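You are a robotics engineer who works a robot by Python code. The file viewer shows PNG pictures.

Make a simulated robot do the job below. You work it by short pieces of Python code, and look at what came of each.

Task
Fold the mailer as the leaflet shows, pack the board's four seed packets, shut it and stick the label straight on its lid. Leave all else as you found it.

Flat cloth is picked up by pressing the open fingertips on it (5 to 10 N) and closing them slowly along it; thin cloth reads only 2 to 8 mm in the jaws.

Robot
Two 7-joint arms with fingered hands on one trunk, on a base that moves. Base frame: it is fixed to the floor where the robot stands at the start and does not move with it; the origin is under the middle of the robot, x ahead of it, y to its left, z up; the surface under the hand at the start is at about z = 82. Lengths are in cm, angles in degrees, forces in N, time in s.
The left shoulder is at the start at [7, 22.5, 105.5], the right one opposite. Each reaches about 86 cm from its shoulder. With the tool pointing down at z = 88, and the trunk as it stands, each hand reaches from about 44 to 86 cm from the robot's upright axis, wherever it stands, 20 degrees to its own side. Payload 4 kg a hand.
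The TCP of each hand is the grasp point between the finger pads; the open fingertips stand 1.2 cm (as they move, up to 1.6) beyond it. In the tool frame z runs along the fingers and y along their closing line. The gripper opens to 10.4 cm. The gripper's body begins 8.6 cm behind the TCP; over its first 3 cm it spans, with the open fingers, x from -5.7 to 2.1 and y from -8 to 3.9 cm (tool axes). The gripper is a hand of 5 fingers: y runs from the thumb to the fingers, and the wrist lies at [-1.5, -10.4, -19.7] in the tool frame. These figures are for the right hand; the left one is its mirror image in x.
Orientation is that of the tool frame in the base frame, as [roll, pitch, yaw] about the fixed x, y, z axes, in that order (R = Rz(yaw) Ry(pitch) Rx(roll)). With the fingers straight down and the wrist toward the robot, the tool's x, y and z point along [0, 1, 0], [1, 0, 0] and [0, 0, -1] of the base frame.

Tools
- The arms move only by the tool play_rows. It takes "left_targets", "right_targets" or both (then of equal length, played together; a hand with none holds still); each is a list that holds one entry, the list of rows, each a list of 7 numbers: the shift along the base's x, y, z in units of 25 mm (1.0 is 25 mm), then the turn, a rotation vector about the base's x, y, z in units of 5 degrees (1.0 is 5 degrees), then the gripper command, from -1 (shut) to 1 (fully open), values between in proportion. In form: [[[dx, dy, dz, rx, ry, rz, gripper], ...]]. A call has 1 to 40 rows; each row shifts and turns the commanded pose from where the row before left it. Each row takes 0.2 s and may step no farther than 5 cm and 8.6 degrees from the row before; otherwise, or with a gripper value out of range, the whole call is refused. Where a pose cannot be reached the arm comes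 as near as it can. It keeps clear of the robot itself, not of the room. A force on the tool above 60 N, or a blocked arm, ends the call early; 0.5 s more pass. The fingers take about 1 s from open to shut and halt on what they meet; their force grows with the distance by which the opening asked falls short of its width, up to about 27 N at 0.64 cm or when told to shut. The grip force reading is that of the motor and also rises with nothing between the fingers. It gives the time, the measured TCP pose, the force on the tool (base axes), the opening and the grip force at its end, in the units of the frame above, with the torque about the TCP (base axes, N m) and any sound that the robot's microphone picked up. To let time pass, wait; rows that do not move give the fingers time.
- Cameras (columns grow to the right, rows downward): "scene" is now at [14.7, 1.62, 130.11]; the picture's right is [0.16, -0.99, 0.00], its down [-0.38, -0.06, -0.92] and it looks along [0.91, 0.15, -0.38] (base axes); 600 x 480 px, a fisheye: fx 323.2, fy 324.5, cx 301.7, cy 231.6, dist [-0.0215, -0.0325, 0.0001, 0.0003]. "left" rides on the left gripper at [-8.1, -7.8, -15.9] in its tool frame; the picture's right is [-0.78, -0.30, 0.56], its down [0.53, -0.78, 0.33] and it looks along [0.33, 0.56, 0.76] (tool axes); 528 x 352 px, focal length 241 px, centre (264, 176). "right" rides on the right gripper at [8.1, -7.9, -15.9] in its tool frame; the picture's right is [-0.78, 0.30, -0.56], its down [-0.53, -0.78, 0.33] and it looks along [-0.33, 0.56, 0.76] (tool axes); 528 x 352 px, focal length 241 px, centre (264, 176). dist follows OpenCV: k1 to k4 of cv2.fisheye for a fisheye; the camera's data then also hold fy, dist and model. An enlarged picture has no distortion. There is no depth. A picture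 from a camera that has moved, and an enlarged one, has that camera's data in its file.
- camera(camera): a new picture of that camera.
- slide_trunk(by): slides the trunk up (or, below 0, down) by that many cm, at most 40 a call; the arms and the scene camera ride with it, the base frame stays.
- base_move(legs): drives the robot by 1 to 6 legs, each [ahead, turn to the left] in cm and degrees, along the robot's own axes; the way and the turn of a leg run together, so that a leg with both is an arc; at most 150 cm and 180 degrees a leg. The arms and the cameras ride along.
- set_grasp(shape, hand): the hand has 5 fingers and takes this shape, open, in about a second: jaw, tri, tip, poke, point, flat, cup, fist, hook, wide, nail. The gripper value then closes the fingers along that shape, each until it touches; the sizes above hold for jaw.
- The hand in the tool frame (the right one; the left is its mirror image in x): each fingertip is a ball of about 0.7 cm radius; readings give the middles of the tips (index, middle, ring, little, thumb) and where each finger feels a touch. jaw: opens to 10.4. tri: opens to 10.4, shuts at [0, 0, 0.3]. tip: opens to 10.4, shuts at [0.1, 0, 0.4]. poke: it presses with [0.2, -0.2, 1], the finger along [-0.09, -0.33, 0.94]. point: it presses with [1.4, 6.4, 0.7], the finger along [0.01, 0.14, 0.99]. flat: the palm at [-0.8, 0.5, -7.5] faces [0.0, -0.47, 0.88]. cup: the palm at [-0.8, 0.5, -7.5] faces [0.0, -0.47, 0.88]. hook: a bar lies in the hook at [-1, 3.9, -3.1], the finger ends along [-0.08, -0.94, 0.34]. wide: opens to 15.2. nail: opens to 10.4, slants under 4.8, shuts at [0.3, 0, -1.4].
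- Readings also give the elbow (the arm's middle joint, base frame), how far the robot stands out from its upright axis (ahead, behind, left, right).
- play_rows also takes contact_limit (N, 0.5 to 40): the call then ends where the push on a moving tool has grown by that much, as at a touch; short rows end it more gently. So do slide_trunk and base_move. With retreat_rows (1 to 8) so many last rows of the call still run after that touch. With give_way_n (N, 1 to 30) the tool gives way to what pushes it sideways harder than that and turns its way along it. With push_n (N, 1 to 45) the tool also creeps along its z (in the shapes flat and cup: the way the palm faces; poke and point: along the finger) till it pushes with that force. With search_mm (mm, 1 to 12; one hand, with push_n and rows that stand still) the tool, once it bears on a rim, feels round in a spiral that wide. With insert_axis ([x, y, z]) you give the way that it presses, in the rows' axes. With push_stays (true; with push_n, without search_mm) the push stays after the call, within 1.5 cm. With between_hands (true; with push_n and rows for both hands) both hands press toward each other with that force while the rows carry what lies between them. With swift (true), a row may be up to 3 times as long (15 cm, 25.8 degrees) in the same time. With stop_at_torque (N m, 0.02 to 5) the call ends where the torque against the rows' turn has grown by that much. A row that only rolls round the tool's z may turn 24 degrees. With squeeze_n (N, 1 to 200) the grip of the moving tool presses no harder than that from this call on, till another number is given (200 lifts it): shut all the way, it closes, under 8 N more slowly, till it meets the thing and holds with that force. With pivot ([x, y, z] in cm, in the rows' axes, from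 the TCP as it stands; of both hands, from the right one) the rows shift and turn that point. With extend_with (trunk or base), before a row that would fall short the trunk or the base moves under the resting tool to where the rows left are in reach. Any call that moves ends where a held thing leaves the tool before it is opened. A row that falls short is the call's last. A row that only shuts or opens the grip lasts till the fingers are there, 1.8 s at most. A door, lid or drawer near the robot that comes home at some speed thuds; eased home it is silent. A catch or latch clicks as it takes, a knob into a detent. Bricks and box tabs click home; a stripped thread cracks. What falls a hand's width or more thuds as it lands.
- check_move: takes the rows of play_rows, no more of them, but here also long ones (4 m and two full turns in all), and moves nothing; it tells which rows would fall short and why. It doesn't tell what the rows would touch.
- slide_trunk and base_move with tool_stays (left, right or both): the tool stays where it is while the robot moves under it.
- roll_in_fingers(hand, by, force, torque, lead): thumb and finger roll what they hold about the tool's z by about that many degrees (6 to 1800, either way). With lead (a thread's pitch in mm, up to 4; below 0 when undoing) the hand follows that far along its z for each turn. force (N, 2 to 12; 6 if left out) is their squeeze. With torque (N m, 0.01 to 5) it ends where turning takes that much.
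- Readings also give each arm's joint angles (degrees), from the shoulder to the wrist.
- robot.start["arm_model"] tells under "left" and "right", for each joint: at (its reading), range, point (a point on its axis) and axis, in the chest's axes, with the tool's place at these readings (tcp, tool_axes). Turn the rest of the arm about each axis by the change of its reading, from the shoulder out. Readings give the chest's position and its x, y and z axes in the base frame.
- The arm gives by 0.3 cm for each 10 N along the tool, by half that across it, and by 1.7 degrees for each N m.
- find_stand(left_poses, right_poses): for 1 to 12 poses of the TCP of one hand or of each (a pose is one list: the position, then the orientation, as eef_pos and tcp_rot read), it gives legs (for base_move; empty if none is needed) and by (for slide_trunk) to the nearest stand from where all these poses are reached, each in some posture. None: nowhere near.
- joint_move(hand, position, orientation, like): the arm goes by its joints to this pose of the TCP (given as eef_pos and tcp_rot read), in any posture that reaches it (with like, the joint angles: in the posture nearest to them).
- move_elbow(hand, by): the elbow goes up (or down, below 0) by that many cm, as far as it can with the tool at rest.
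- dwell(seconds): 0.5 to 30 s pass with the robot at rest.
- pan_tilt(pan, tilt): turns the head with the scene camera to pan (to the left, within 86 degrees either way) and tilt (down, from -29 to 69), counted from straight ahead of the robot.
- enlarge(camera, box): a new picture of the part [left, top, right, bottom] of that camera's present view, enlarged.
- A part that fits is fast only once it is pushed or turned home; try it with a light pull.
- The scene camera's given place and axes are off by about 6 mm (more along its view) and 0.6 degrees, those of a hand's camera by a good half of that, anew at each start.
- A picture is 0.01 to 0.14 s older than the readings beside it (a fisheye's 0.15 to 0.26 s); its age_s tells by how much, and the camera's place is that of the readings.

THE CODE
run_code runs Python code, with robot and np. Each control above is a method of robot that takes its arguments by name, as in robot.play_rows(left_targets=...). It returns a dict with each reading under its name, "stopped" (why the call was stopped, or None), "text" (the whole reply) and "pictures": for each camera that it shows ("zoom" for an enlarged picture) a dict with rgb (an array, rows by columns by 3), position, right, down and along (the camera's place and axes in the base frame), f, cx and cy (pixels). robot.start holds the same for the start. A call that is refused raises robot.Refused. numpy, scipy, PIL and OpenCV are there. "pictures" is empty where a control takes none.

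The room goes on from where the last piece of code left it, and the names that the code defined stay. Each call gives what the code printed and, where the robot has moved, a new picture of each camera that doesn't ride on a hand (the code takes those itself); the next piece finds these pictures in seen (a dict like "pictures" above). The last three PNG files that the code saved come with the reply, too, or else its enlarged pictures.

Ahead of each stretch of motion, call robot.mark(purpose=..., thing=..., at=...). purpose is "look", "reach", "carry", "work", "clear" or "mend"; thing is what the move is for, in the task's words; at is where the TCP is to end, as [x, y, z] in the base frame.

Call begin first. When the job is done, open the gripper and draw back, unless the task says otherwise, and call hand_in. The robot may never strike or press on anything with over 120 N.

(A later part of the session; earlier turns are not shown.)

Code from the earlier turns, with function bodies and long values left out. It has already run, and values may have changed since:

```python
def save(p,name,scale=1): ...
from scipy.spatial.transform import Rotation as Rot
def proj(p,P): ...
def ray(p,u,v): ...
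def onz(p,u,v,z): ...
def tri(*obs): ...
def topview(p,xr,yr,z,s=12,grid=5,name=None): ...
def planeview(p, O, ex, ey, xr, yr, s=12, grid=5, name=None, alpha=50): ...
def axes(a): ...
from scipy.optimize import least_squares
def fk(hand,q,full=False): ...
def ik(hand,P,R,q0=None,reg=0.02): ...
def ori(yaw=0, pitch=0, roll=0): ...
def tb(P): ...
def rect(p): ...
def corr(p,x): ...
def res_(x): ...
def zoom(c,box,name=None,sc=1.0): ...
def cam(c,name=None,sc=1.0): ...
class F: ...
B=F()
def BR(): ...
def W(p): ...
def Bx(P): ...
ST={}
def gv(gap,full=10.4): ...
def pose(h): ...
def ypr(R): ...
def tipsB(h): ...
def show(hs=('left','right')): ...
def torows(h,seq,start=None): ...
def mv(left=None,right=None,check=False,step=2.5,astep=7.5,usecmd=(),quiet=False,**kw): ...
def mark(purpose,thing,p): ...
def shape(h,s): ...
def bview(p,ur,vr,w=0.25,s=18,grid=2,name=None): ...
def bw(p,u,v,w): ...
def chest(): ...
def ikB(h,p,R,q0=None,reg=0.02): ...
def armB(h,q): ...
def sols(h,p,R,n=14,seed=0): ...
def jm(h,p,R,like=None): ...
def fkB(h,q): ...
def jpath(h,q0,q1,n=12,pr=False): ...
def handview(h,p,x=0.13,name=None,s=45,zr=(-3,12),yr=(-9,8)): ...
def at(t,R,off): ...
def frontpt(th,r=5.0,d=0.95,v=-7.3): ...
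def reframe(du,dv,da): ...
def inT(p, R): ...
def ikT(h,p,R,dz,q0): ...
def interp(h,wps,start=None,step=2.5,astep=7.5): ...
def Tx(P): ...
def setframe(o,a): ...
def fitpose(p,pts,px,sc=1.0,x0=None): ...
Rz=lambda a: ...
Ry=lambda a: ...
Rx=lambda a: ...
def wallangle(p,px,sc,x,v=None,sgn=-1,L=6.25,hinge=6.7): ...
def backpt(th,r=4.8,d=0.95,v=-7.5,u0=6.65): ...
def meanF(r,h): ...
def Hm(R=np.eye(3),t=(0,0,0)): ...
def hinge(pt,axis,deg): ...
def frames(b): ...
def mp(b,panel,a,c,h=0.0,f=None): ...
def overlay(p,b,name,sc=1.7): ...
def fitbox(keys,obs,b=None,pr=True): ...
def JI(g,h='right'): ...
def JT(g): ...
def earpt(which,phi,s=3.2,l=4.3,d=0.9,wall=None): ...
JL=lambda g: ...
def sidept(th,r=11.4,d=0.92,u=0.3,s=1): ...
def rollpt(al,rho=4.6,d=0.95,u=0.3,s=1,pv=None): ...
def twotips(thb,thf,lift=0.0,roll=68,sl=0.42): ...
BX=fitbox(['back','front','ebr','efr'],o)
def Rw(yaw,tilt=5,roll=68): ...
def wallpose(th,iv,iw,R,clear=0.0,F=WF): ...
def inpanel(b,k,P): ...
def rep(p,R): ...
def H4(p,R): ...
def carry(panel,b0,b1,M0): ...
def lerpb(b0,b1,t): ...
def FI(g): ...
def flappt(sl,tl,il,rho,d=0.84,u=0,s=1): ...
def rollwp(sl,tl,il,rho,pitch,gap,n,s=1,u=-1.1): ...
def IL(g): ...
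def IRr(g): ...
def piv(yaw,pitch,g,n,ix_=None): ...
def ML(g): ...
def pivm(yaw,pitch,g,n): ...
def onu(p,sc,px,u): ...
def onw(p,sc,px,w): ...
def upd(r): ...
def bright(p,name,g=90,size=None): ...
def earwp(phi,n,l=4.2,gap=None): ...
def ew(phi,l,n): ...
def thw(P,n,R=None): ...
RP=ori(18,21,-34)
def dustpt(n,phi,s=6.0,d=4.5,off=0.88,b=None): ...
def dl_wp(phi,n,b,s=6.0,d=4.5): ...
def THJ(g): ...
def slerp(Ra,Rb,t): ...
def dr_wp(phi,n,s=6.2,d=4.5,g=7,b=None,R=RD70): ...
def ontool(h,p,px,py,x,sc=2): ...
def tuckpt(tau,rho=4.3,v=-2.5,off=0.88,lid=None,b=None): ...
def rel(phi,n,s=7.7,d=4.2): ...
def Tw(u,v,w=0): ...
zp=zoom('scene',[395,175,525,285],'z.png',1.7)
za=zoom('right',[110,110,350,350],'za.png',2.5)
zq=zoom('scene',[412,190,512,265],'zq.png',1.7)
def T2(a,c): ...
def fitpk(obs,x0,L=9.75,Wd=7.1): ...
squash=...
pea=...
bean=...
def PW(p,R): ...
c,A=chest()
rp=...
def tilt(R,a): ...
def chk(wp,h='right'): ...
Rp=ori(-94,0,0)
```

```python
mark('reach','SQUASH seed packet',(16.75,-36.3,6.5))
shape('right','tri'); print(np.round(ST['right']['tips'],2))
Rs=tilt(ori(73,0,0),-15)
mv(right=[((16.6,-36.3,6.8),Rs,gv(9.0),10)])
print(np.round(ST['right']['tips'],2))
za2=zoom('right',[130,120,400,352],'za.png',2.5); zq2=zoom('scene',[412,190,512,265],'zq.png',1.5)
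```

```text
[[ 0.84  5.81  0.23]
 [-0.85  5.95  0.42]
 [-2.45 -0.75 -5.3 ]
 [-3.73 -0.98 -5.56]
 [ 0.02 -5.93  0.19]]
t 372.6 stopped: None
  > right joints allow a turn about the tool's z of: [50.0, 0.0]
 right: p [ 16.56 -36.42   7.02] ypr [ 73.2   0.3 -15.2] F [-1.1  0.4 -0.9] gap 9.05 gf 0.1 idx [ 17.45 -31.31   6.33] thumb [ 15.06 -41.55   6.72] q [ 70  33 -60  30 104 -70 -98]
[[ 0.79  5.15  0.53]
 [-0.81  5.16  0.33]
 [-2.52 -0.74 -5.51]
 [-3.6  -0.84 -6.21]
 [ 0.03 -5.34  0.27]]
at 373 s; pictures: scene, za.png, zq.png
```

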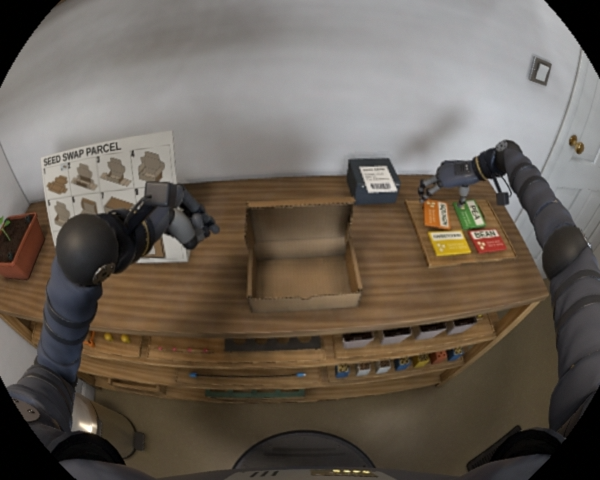

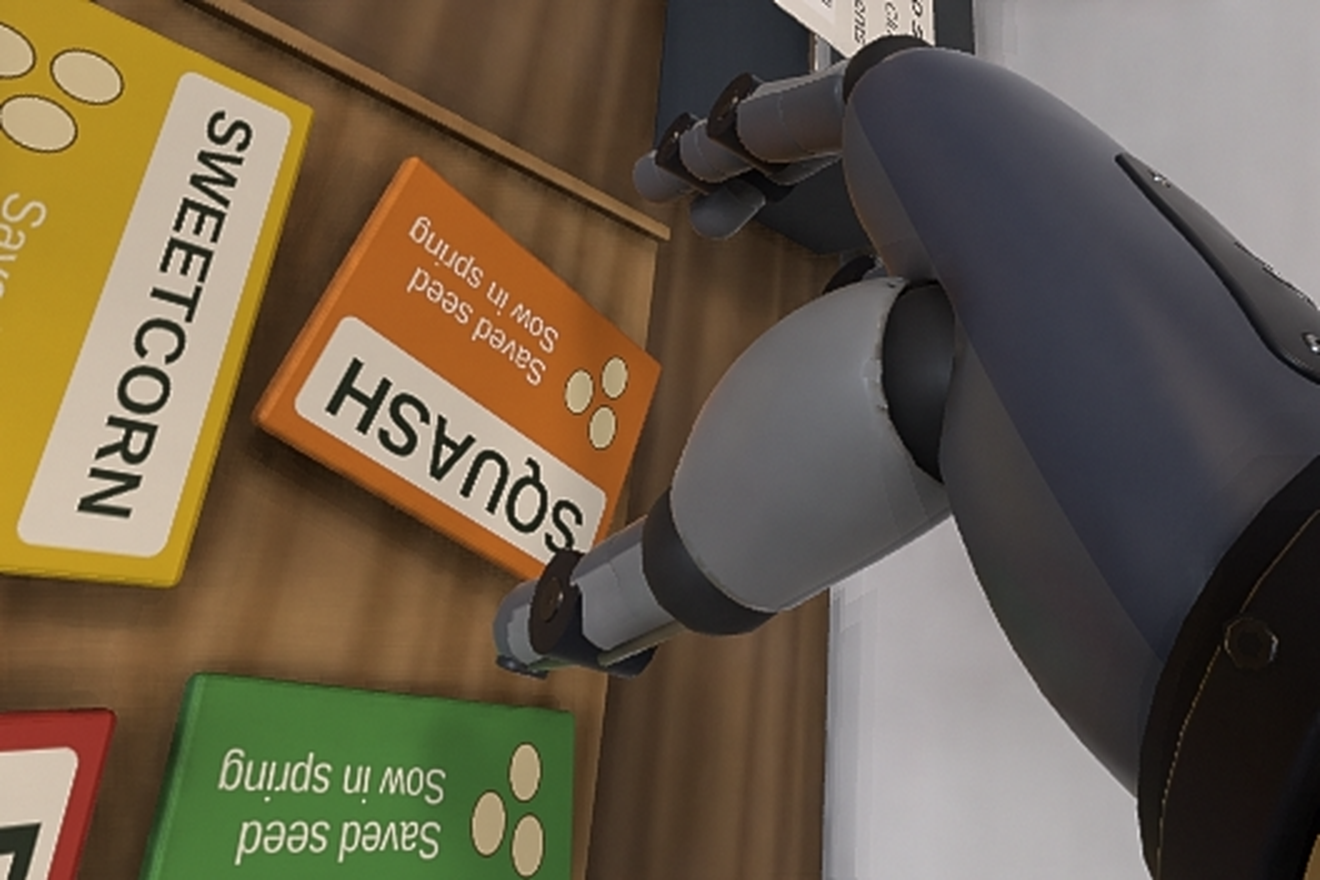

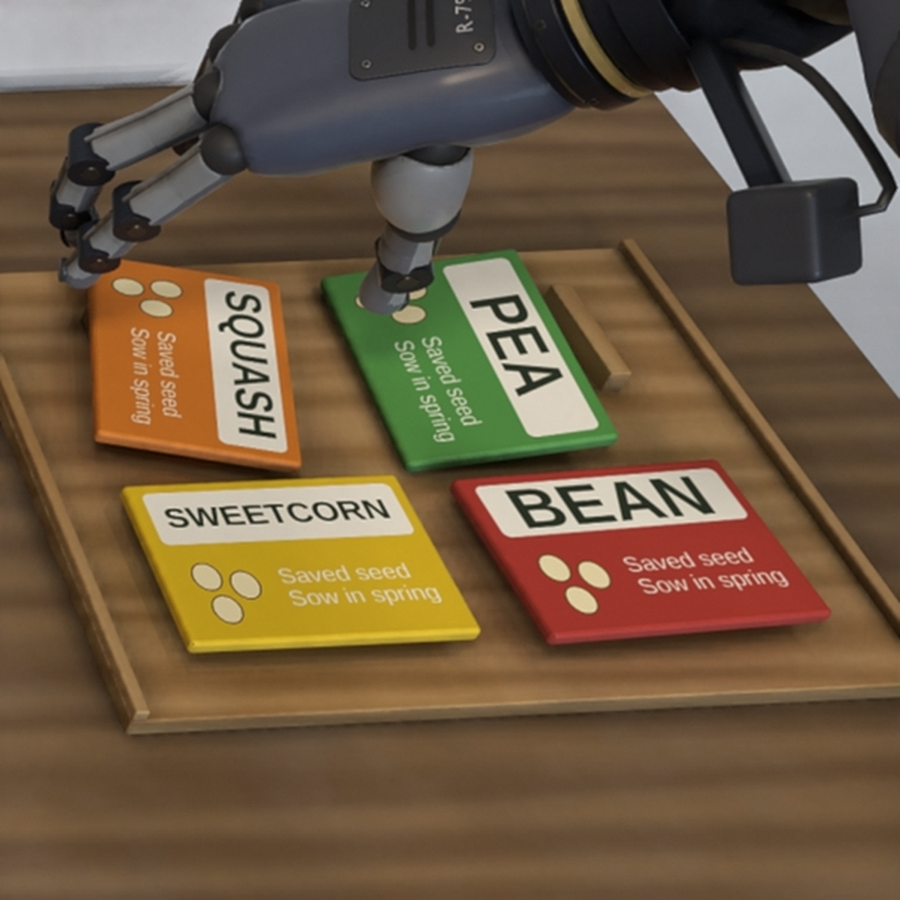

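```python
def T3(*o):
    X,e=tri(*[(p,a/s,c/s) for p,s,(a,c) in o]); return np.round(Bx(X),2),np.round(e,2)
for nm,a,c in [('sq seed1',(712,100),(614,377)),('sq seed2',(741,125),(602,428)),('sq seed3',(716,134),(579,390)),('sq nl',(539,205),(414,160)),('sq fl',(711,58),(657,364)),('sq nr',(693,353),(258,415)),('corn fl',(502,276),(309,108)),('corn fr',(760,423),(176,580)),('corn seed1',(474,422),(86,76)),('corn seed2',(506,455),(40,124)),('pea nl',(796,413),(196,678)),('bean fl',(804,462),(112,712))]:
    print(nm,*T3((za,2.5,a),(za2,2.5,c)))
for nm,a,c in [('pea nl',(196,678),(410,463)),('pea fl',(570,714),(324,279)),('pea s1',(525,772),(372,300)),('sq nr',(258,415),(299,463)),('sq nl',(414,160),(97,437)),('corn fr',(176,580),(395,477)),('bean fl',(112,712),(453,481))]:
    print(nm,*T3((za2,2.5,a),(zq2,1.5,c)))
zb=zoom('right',[150,250,330,352],'zb.png',2); pr=cam('right','r.png',2)
```

```text
sq seed1 [ 20.44 -35.11   2.14] [0.03 0.03]
sq seed2 [ 20.34 -36.55   2.04] [0.04 0.04]
sq seed3 [ 19.18 -35.78   2.17] [0.04 0.04]
sq nl [ 12.94 -31.59   2.02] [0.02 0.02]
sq fl [ 22.   -34.36   2.28] [0.03 0.03]
sq nr [ 11.07 -38.15   1.94] [0.18 0.18]
corn fl [ 10.09 -31.64   2.27] [0.07 0.07]
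corn fr [ 10.28 -41.3    1.88] [0.03 0.03]
corn seed1 [  6.02 -32.93   2.1 ] [0.08 0.08]
corn seed2 [  5.63 -34.12   2.07] [0.06 0.06]
pea nl [ 11.63 -42.99   0.96] [0.11 0.11]
bean fl [  9.92 -43.46   1.68] [0.03 0.03]
pea nl [ 11.57 -42.91   1.14] [0.15 0.15]
pea fl [ 21.43 -43.62   1.14] [0.1 0.1]
pea s1 [ 19.87 -44.79   1.43] [0.08 0.08]
sq nr [ 10.96 -38.13   2.12] [0.16 0.16]
sq nl [ 13.09 -31.46   1.81] [0.05 0.05]
corn fr [ 10.19 -41.27   2.14] [0.06 0.06]
bean fl [  9.86 -43.34   2.08] [0.13 0.13]
at 373 s; pictures: zb.png, r.png
```

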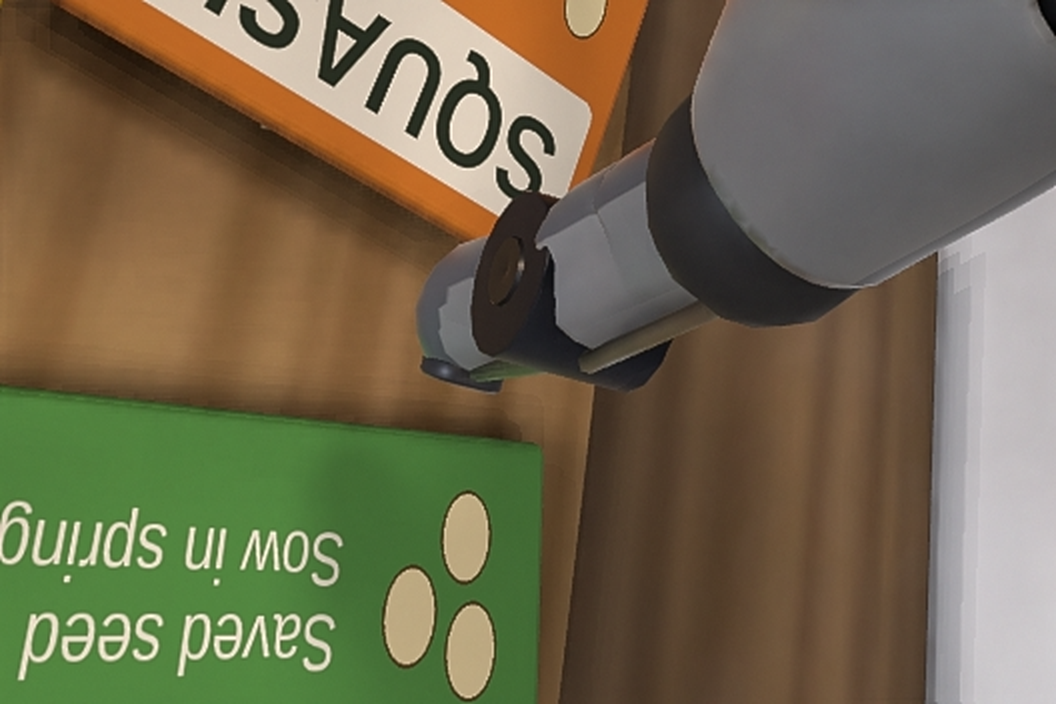

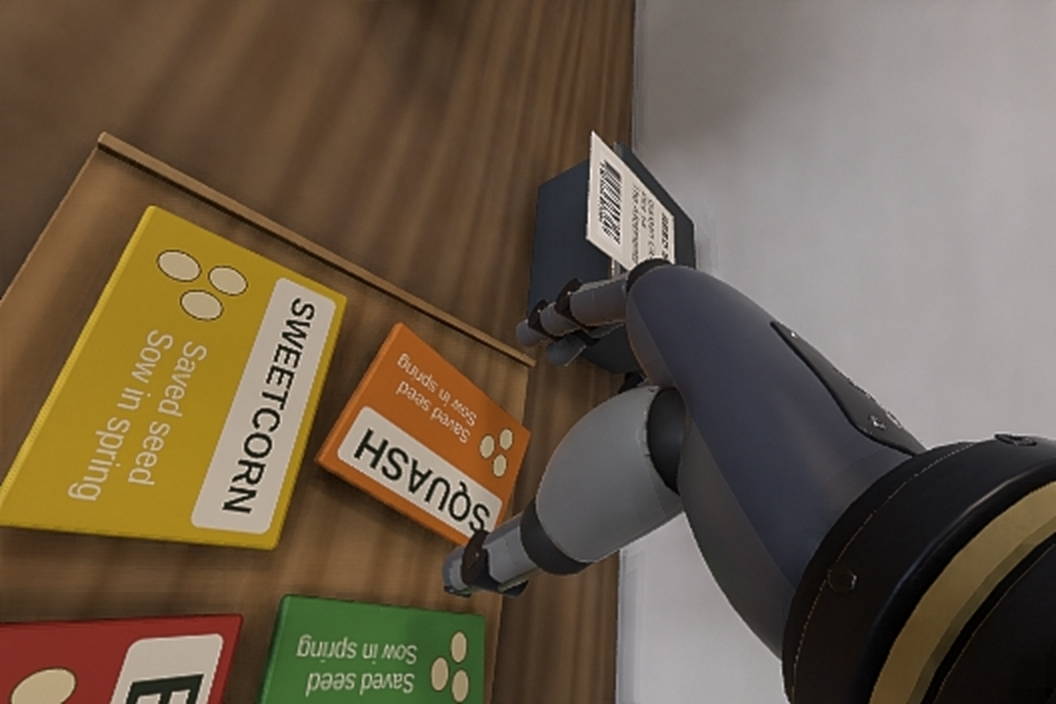

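```python
pg=np.array([16.45,-36.23,1.98])
mark('reach','SQUASH seed packet',pg)
mv(right=[(pg+[0,0,1.2],Rs,gv(8.8),2),(pg,Rs,gv(8.8),2)],quiet=True)
mv(right=[(None,None,-1,1)],squeeze_n=8)
mark('carry','SQUASH seed packet',(-1,0,1.3))
mv(right=[(pg+[0,0,1.0],Rs,-1,1),(pg+[-0.5,0.3,4],Rs,-1,2)])
pr=cam('right','r.png',2); zq2=zoom('scene',[412,180,512,265],'zq.png',1.5)
```

```text
t 375.2 stopped: None
  > left_mean force: [0.01, 0.19, 0.12]
  > right_mean force: [0.62, 0.73, 2.15]
  > right_touch: [[1.15, 4.21, 0.92], -, -, -, [0.05, -3.54, 0.28]]
  > right joints allow a turn about the tool's z of: [40.0, 0.0]
 right: p [ 16.65 -36.08   2.09] ypr [ 72.7   0.2 -15. ] F [0.5 1.9 2.4] gap 6.77 gf 4.4 idx [ 17.19 -31.94   1.43] thumb [ 15.45 -40.17   1.81] q [  69   24  -57   13  104  -68 -109]
t 376.3 stopped: None
  > right_touch: [[0.95, 3.56, 0.08], [-0.88, 3.61, 0.41], -, -, [0.01, -3.61, 0.23]]
  > right joints allow a turn about the tool's z of: [40.0, -10.0]
 right: p [ 15.85 -36.09   5.82] ypr [ 73.2  -0.6 -15.1] F [-0.  -0.5 -1.2] gap 6.74 gf 8.1 idx [ 16.37 -31.95   5.1 ] thumb [ 14.79 -40.02   5.6 ] q [ 66  34 -58  35 101 -68 -95]
at 376 s; pictures: scene, r.png, zq.png
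```

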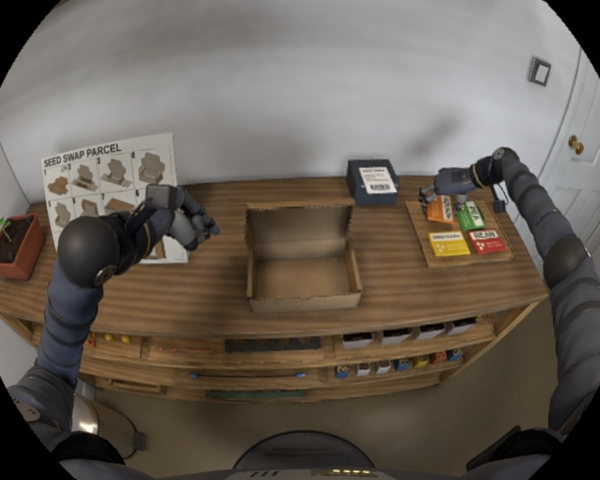

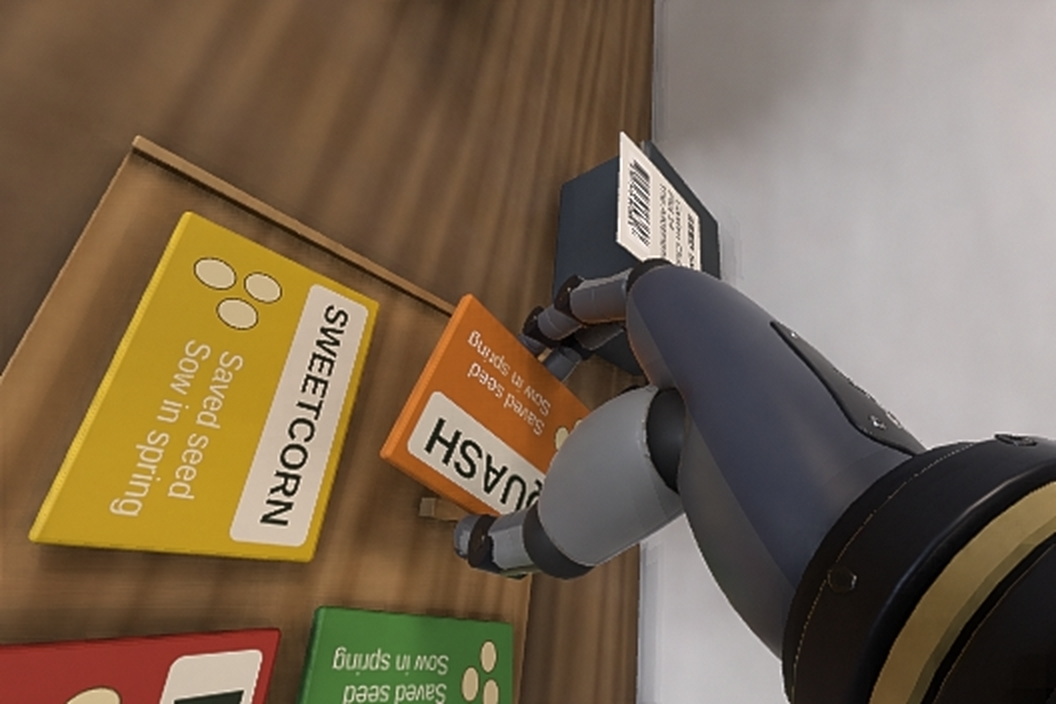

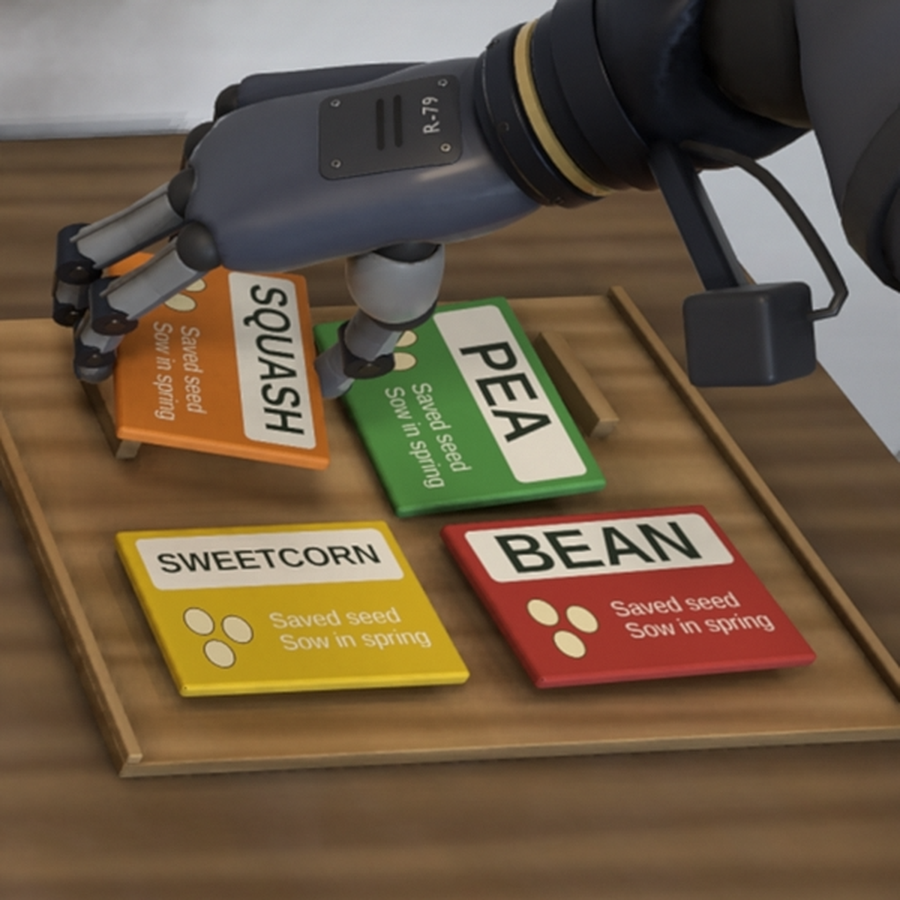

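```python
Rb=tilt(ori(0,0,0),-15)
def tobox(R0,Rb,first):
    return first+[((-5.0,-19.5,10),slerp(R0,Rb,0.78),-1,4),((-8,-10.5,9.8),Rb,-1,3),((-6,-2.8,9.5),Rb,-1,3),((-1.6,-0.2,8.8),Rb,-1,2)]
wpr=tobox(Rs,Rb,[((7,-29.5,9.5),slerp(Rs,Rb,0.38),-1,4)])
wpl=[((-2,22,14),RP,1,6)]
mv(left=wpl,right=wpr+[((-1,0,4.6),Rb,-1,2),((-0.2,0,1.7),Rb,-1,2)],check=True)
mv(left=wpl,right=wpr,squeeze_n=8)
ps=zoom('scene',[190,150,400,340],'s.png',1.5); pl=cam('left','l.png',2); pr=cam('right','r.png',2)
```

```text
20 rows: every row is in reach
left fingertips at the last pose, as now bent (base frame): [[62.2, 43.4, 96.1], [60.1, 46.9, 99.3], [59.5, 48.5, 98.9], [59.1, 49.8, 98.6], [60.3, 45.3, 99.6]]
right fingertips at the last pose, as now bent (base frame): [[61.1, 21.7, 83.1], [60.7, 20.1, 83.6], [56.1, 21.7, 90.5], [55.7, 20.9, 91.2], [53.1, 23.5, 83.4]]
t 380.5 stopped: None
  > right_touch: [[0.99, 3.53, 0.19], [-0.86, 3.59, 0.41], -, -, [0.02, -3.6, 0.27]]
  > left joints allow a turn about the tool's z of: [330.0, -60.0]
  > right joints allow a turn about the tool's z of: [110.0, -200.0]
 left: p [-2.24 22.03 14.05] ypr [ 18.  21. -34.] F [ 0.  -0.1 -0.4] gap 0.02 gf 0.1 idx [-1.98 21.75 13.92] thumb [-4.36 23.03 17.44] q [ -6  38 -13 139  -3 -66  80]
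 right: p [-1.27 -0.14  8.81] ypr [  0.2   0.1 -14.7] F [-0.2 -0.1 -0.3] gap 6.73 gf 7.6 idx [2.84 0.58 8.14] thumb [-5.25 -0.2   8.46] q [  57   11  -76  103   19 -105   65]
at 381 s; pictures: scene, s.png, l.png, r.png
```

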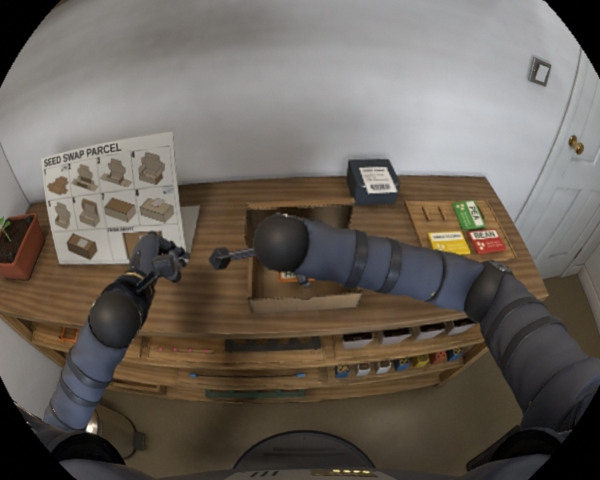

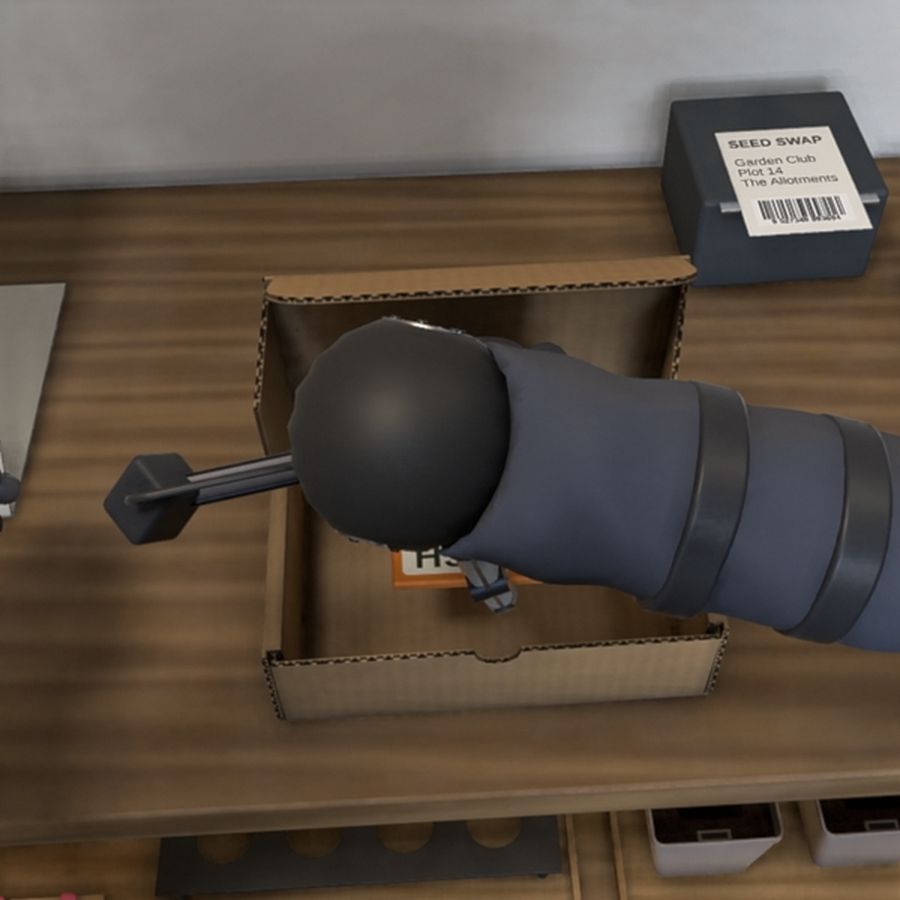

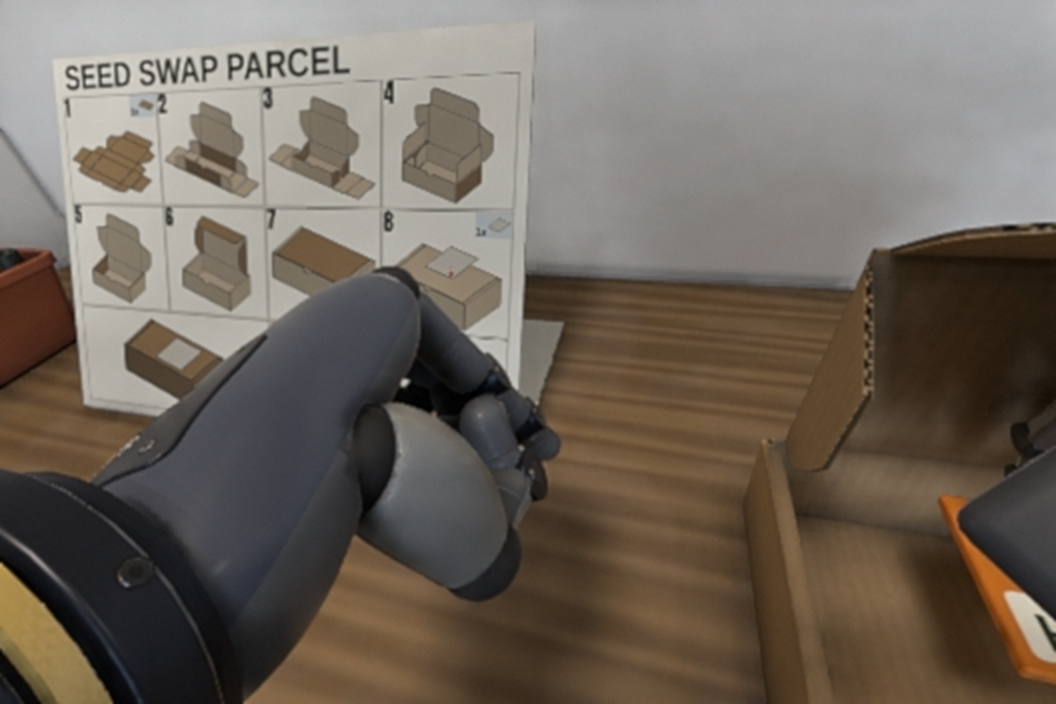

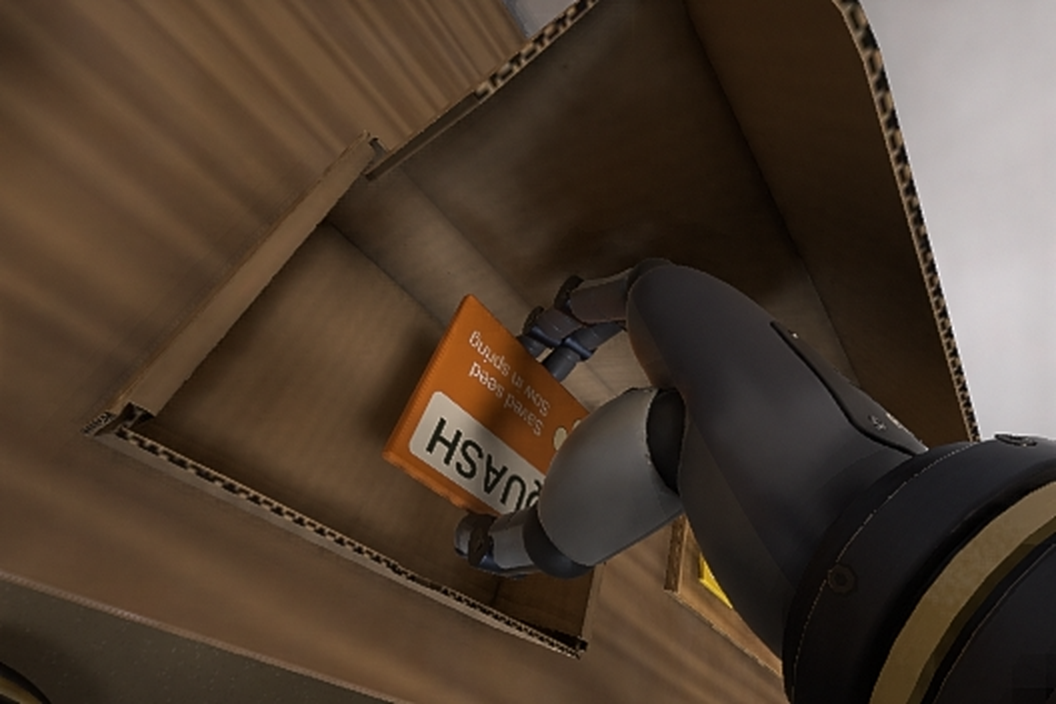

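```python
def outbox(Rb,Rn,pn,g=8.8,w0=1.75):
    return [((-0.35,0,w0+1.8),Rb,gv(7.7),1),((-1.1,0,max(5.5,w0+3)),Rb,gv(6.8),1),((-1.9,-0.4,8.7),Rb,gv(6.2),1),((-6,-3.2,9.6),Rb,gv(6.2),2),((-7.5,-11,9.8),slerp(Rb,Rn,0.1),gv(6.2),3),((-4,-21,9.5),slerp(Rb,Rn,0.45),gv(7),4),(pn,Rn,gv(g),6)]
mark('carry','SQUASH seed packet',(-0.2,0,1.7))
mv(right=[((-1.1,0,4.8),Rb,-1,2),((-0.3,0,2.7),Rb,-1,1),((-0.2,0,1.72),Rb,-1,2)])
mark('clear','SQUASH seed packet',(-0.2,0,1.7))
mv(right=[(None,None,gv(7.9),2)])
pr=cam('right','r0.png',2)
Rc=ori(-0.7,0,0); pc=np.array([6.8,-36.4,5.5])
mark('reach','SWEETCORN seed packet',pc)
mv(right=outbox(Rb,Rc,pc))
ps=zoom('scene',[190,150,400,340],'s.png',1.5); pr=cam('right','r.png',2)
```

```text
t 381.9 stopped: None
  > right_touch: [[1.07, 3.92, 0.44], [-0.83, 3.6, 0.49], -, -, [0.01, -3.49, 0.24]]
  > right joints allow a turn about the tool's z of: [90.0, -170.0]
 right: p [-0.6  -0.05  1.78] ypr [ -0.4   0.3 -15.1] F [ 0.8 -0.8  2.9] gap 6.73 gf 8.2 idx [3.52 0.64 1.12] thumb [-4.57 -0.07  1.42] q [ 52  11 -80  95  13 -97  66]
t 383.2 stopped: None
  > left_mean force: [0.08, -0.01, 0.0]
  > right_mean force: [-0.08, -0.1, 1.63]
  > right_touch: [[1.32, 5.15, 1.12], -, -, -, -]
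  > right joints allow a turn about the tool's z of: [90.0, -170.0]
 right: p [-0.59 -0.1   1.73] ypr [ -0.3   0.2 -15.2] F [-0.6 -0.1  1.6] gap 7.89 gf 0.1 idx [4.27 0.67 1.08] thumb [-5.23 -0.12  1.45] q [ 53  11 -80  95  14 -97  67]
t 387.3 stopped: None
  > right joints allow a turn about the tool's z of: [150.0, -100.0]
 right: p [  7.   -36.19   5.44] ypr [-0.5  0.2 -0. ] F [-0.1  0.7 -0.1] gap 8.88 gf 0.0 idx [ 12.11 -35.36   5.08] thumb [  1.85 -36.16   5.13] q [ 50  58 -60  90  52 -52  30]
at 387 s; pictures: scene, r0.png, s.png, r.png
```

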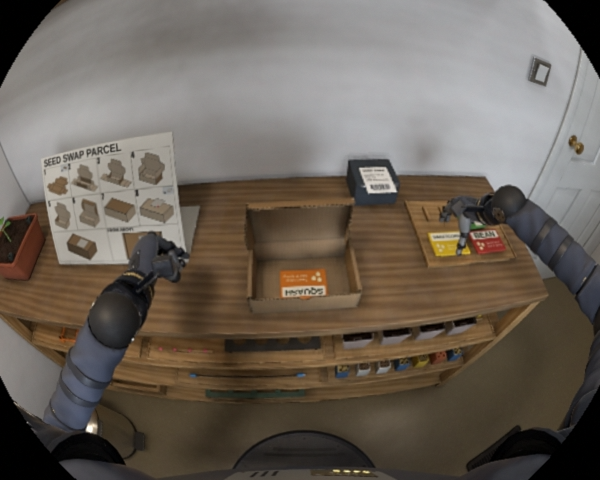

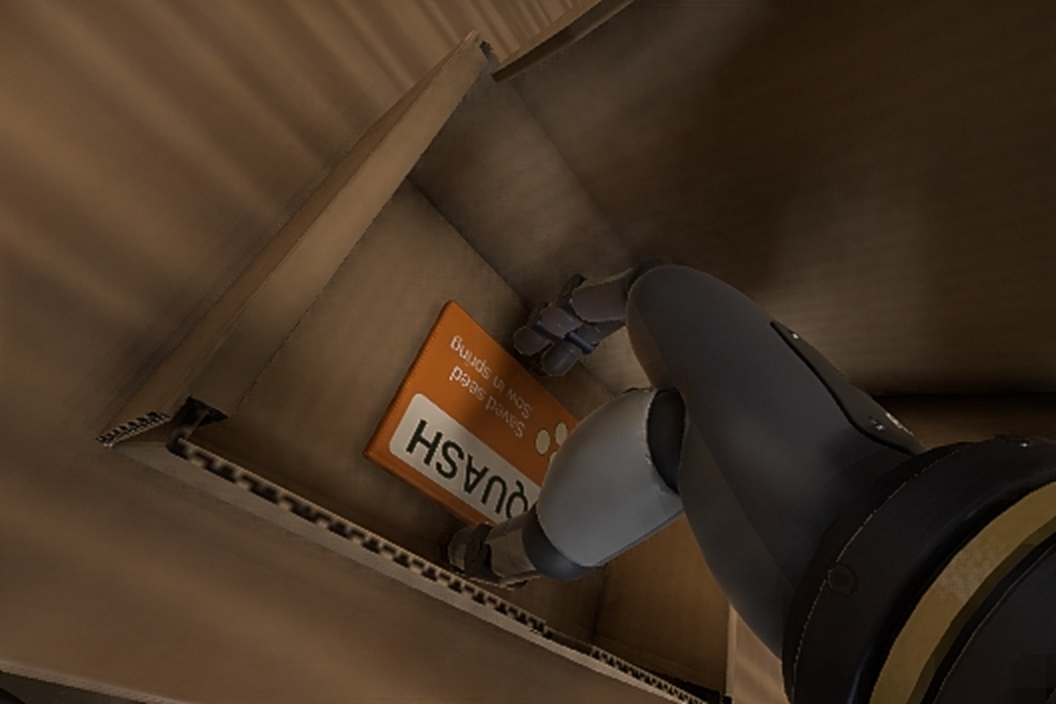

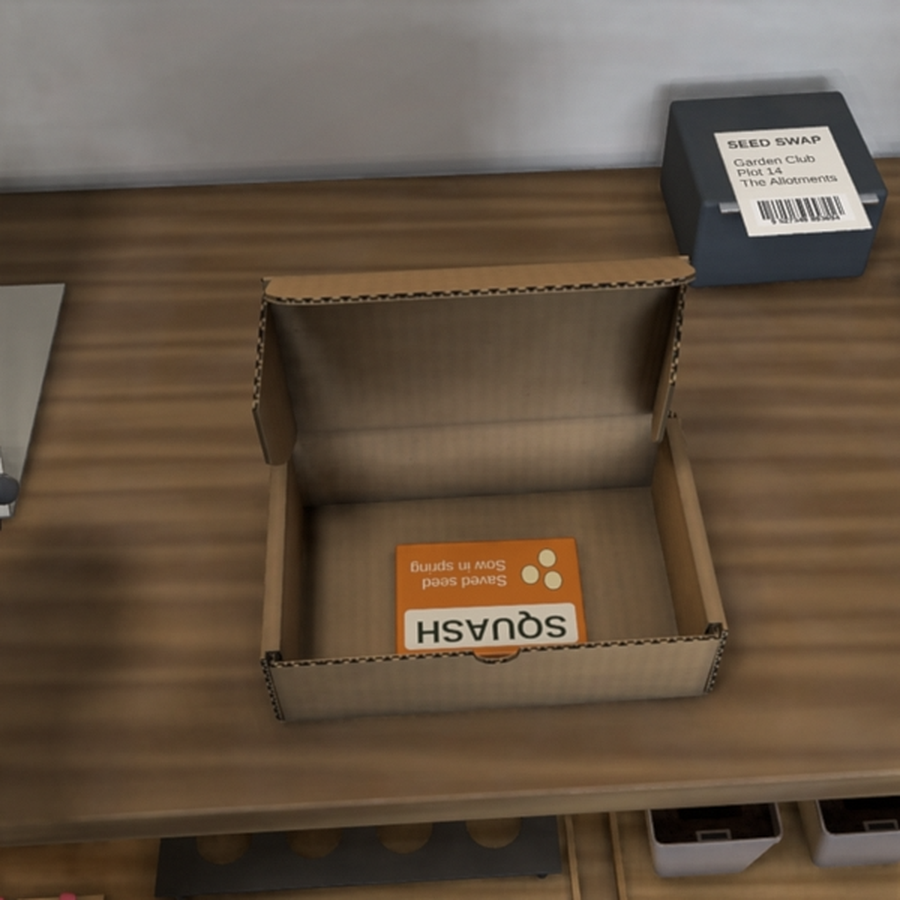

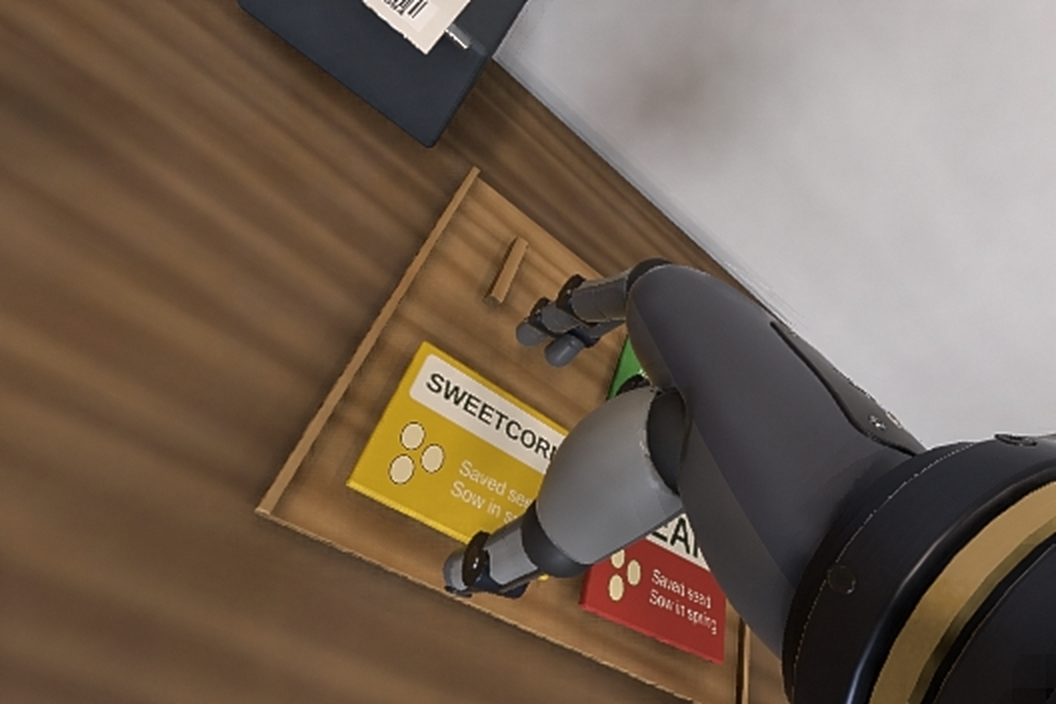

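```python
print('squash far edge',np.round(Bx(onz(ps,398/1.5,545/1.5,82.88)),2),np.round(Bx(onz(ps,575/1.5,538/1.5,82.88)),2))
print('corn',[np.round(Bx(onz(pr,a/2,c/2,84.0)),2) for a,c in ((349,485),(425,343))])
pg=np.array([6.8,-36.4,2.02])
mv(right=[(pg+[0,0,1.0],Rc,gv(8.8),2),(pg,Rc,gv(8.8),1)],quiet=True)
mv(right=[(None,None,-1,1)],squeeze_n=8)
gap=ST['right']['gap']; Rb=ori(0,0,0)
if 6.2<gap<7.6:
    mark('carry','SWEETCORN seed packet',(-0.4,0,1.8))
    mv(right=[(pg+[0,0,1.0],Rc,-1,1),(pg+[-0.8,1.5,4.5],Rc,-1,2),((1.0,-28,9.3),Rc,-1,3),((-5.5,-19,9.8),Rb,-1,3),((-8,-10.5,9.8),Rb,-1,3),((-6,-2.6,9.5),Rb,-1,3),((-1.7,0,8.8),Rb,-1,2)])
ps=zoom('scene',[190,150,400,340],'s.png',1.5); pr=cam('right','r.png',2)
```

```text
squash far edge [2.87 4.83 0.88] [ 2.72 -4.9   0.88]
corn [array([  3.27, -31.52,   2.  ]), array([ 10.29, -31.57,   2.  ])]
t 389.5 stopped: None
  > left_mean force: [0.05, 0.14, -0.13]
  > right_mean force: [0.2, 0.02, 0.82]
  > right_touch: [[0.86, 3.61, 0.13], [-0.97, 3.8, 0.63], -, -, [-0.04, -3.59, 0.16]]
  > right joints allow a turn about the tool's z of: [140.0, -90.0]
 right: p [  6.78 -36.48   2.07] ypr [-0.5 -0.2  0. ] F [-0.2 -0.6  1. ] gap 6.73 gf 8.3 idx [ 10.97 -35.64   1.66] thumb [  2.67 -36.44   1.85] q [ 47  56 -60  86  51 -48  30]
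t 393.5 stopped: None
  > right_touch: [[0.93, 3.92, -0.95], [-0.84, 3.95, -1.1], -, -, [0.07, -3.17, 0.16]]
  > right joints allow a turn about the tool's z of: [30.0, -230.0]
 right: p [-1.46  0.24  8.63] ypr [-0.1  0.1  0. ] F [-0.7 -0.5  0.2] gap 5.67 gf 8.0 idx [2.36 1.15 8.21] thumb [-5.15  0.27  8.33] q [ 54  18 -72 109  23 -94  71]
at 394 s; pictures: scene, s.png, r.png
```

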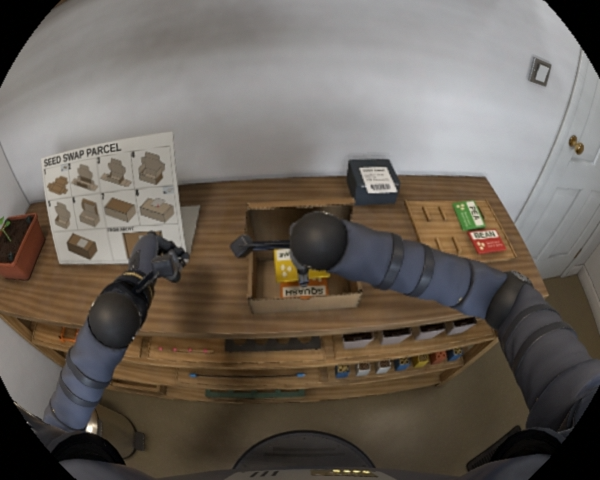

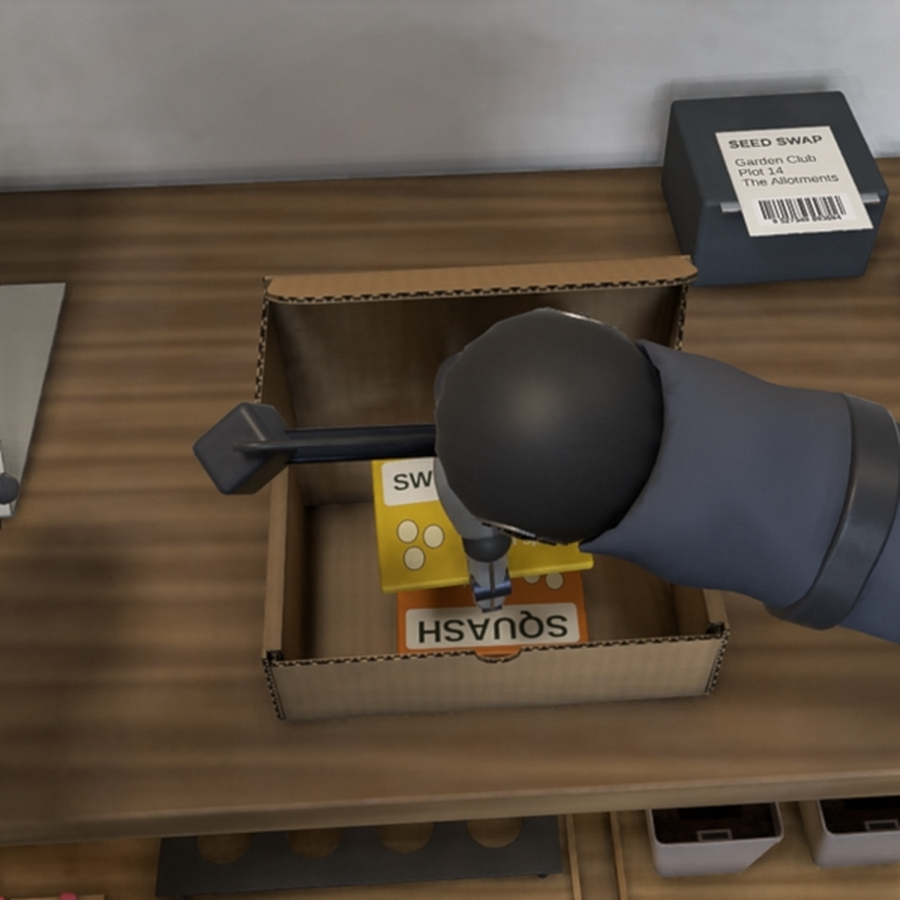

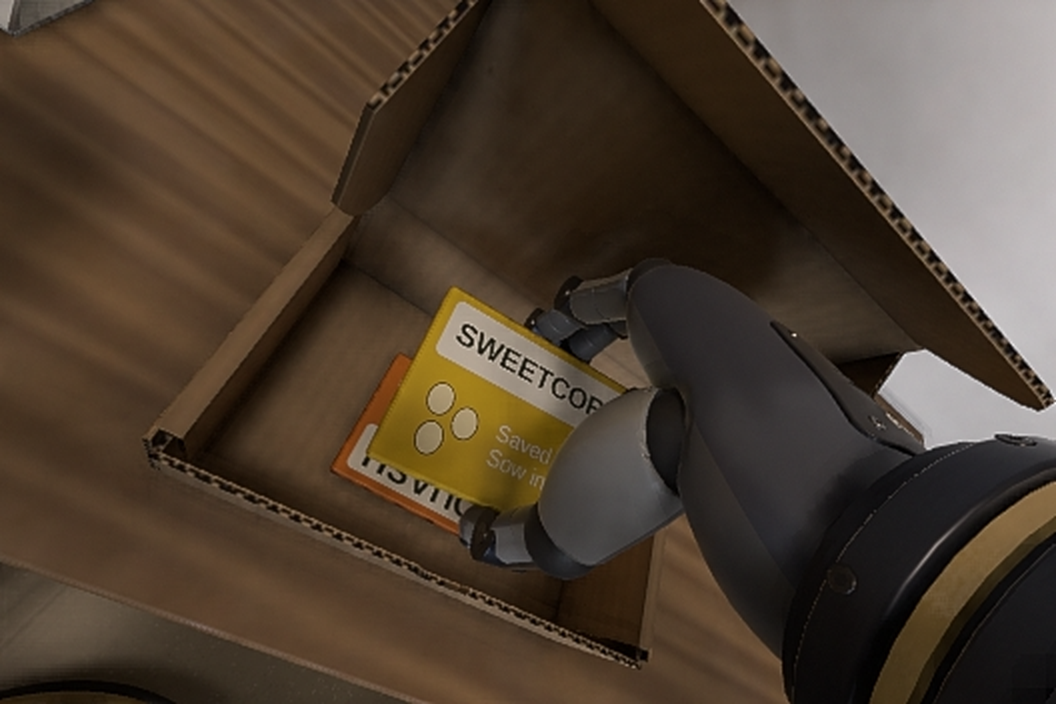

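```python
print(BX); print(B)
r=cam('right','r.png',2)
s=zoom('scene',[150,100,450,340],'s.png',1)
```

```text
{'u': 0, 'v': 0, 'w': 0, 'yaw': 0, 'pitch': 0, 'roll': 0, 'front': np.float64(87.50779231166754), 'back': np.float64(87.09419826538866), 'lid': np.float64(10.490252972751225), 'tuck': np.float64(49.09021156604253), 'dl': np.float64(84.69660532577366), 'dr': np.float64(101.86415706101192), 'efl': 90, 'efr': 90, 'ebl': 90, 'ebr': 90, 'sl': 90, 'sr': 90, 'tl': 90, 'tr': 90, 'il': 90, 'ir': 90}
<F object at 0x7fb3ecf79160>
at 394 s; pictures: r.png, s.png
```

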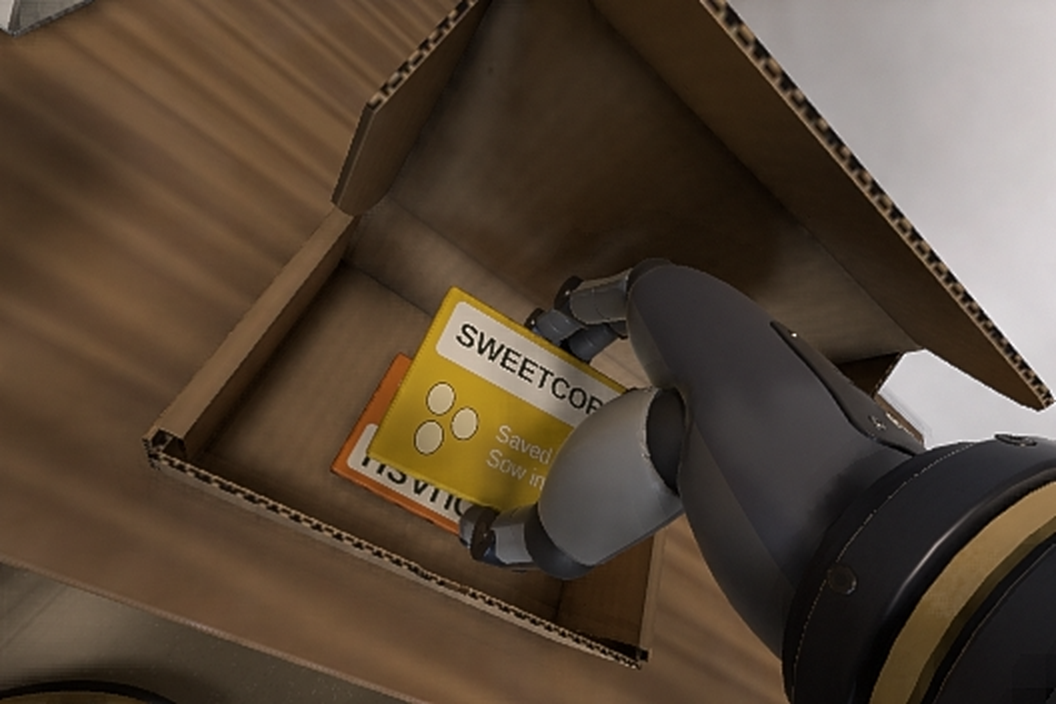

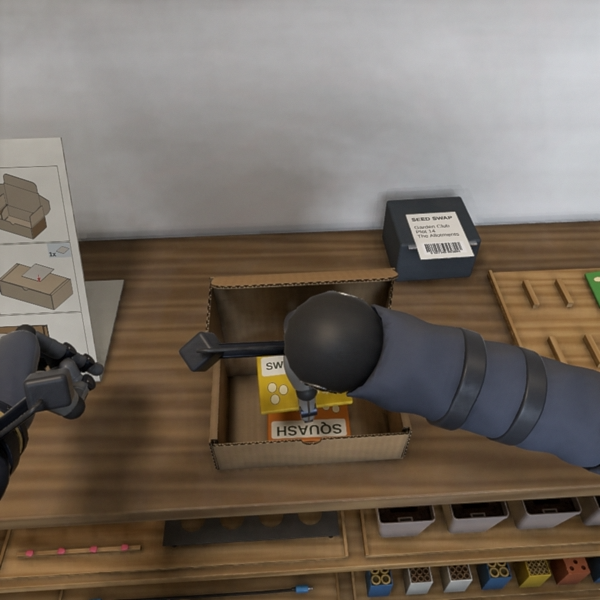

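```python
print(np.round(tipsB('right'),2))
mark('carry','SWEETCORN seed packet',(-0.6,0,2.15))
r=mv(right=[((-1.15,0.1,5.0),Rb,-1,2),((-0.75,0,2.9),Rb,-1,2),((-0.6,0,2.2),Rb,-1,1)])
print(np.round(tipsB('right'),2))
r=cam('right','r.png',2)
```

```text
[[ 2.36  1.15  8.21]
 [ 1.83 -0.68  8.37]
 [-1.92 -2.24 15.18]
 [-2.08 -3.45 15.72]
 [-5.15  0.27  8.33]]
t 395.0 stopped: None
  > right_touch: [[0.94, 3.88, -0.97], [-0.84, 3.99, -1.07], -, -, [0.01, -3.16, 0.09]]
  > right joints allow a turn about the tool's z of: [110.0, -220.0]
 right: p [-0.97 -0.23  2.26] ypr [-0.1  0.1  0. ] F [0.2 0.4 0.8] gap 5.67 gf 7.6 idx [2.86 0.68 1.84] thumb [-4.66 -0.2   1.96] q [ 49  19 -74 103  17 -86  71]
[[ 2.86  0.68  1.84]
 [ 2.32 -1.15  2.  ]
 [-1.43 -2.71  8.81]
 [-1.59 -3.92  9.35]
 [-4.66 -0.2   1.96]]
at 395 s; pictures: scene, r.png
```

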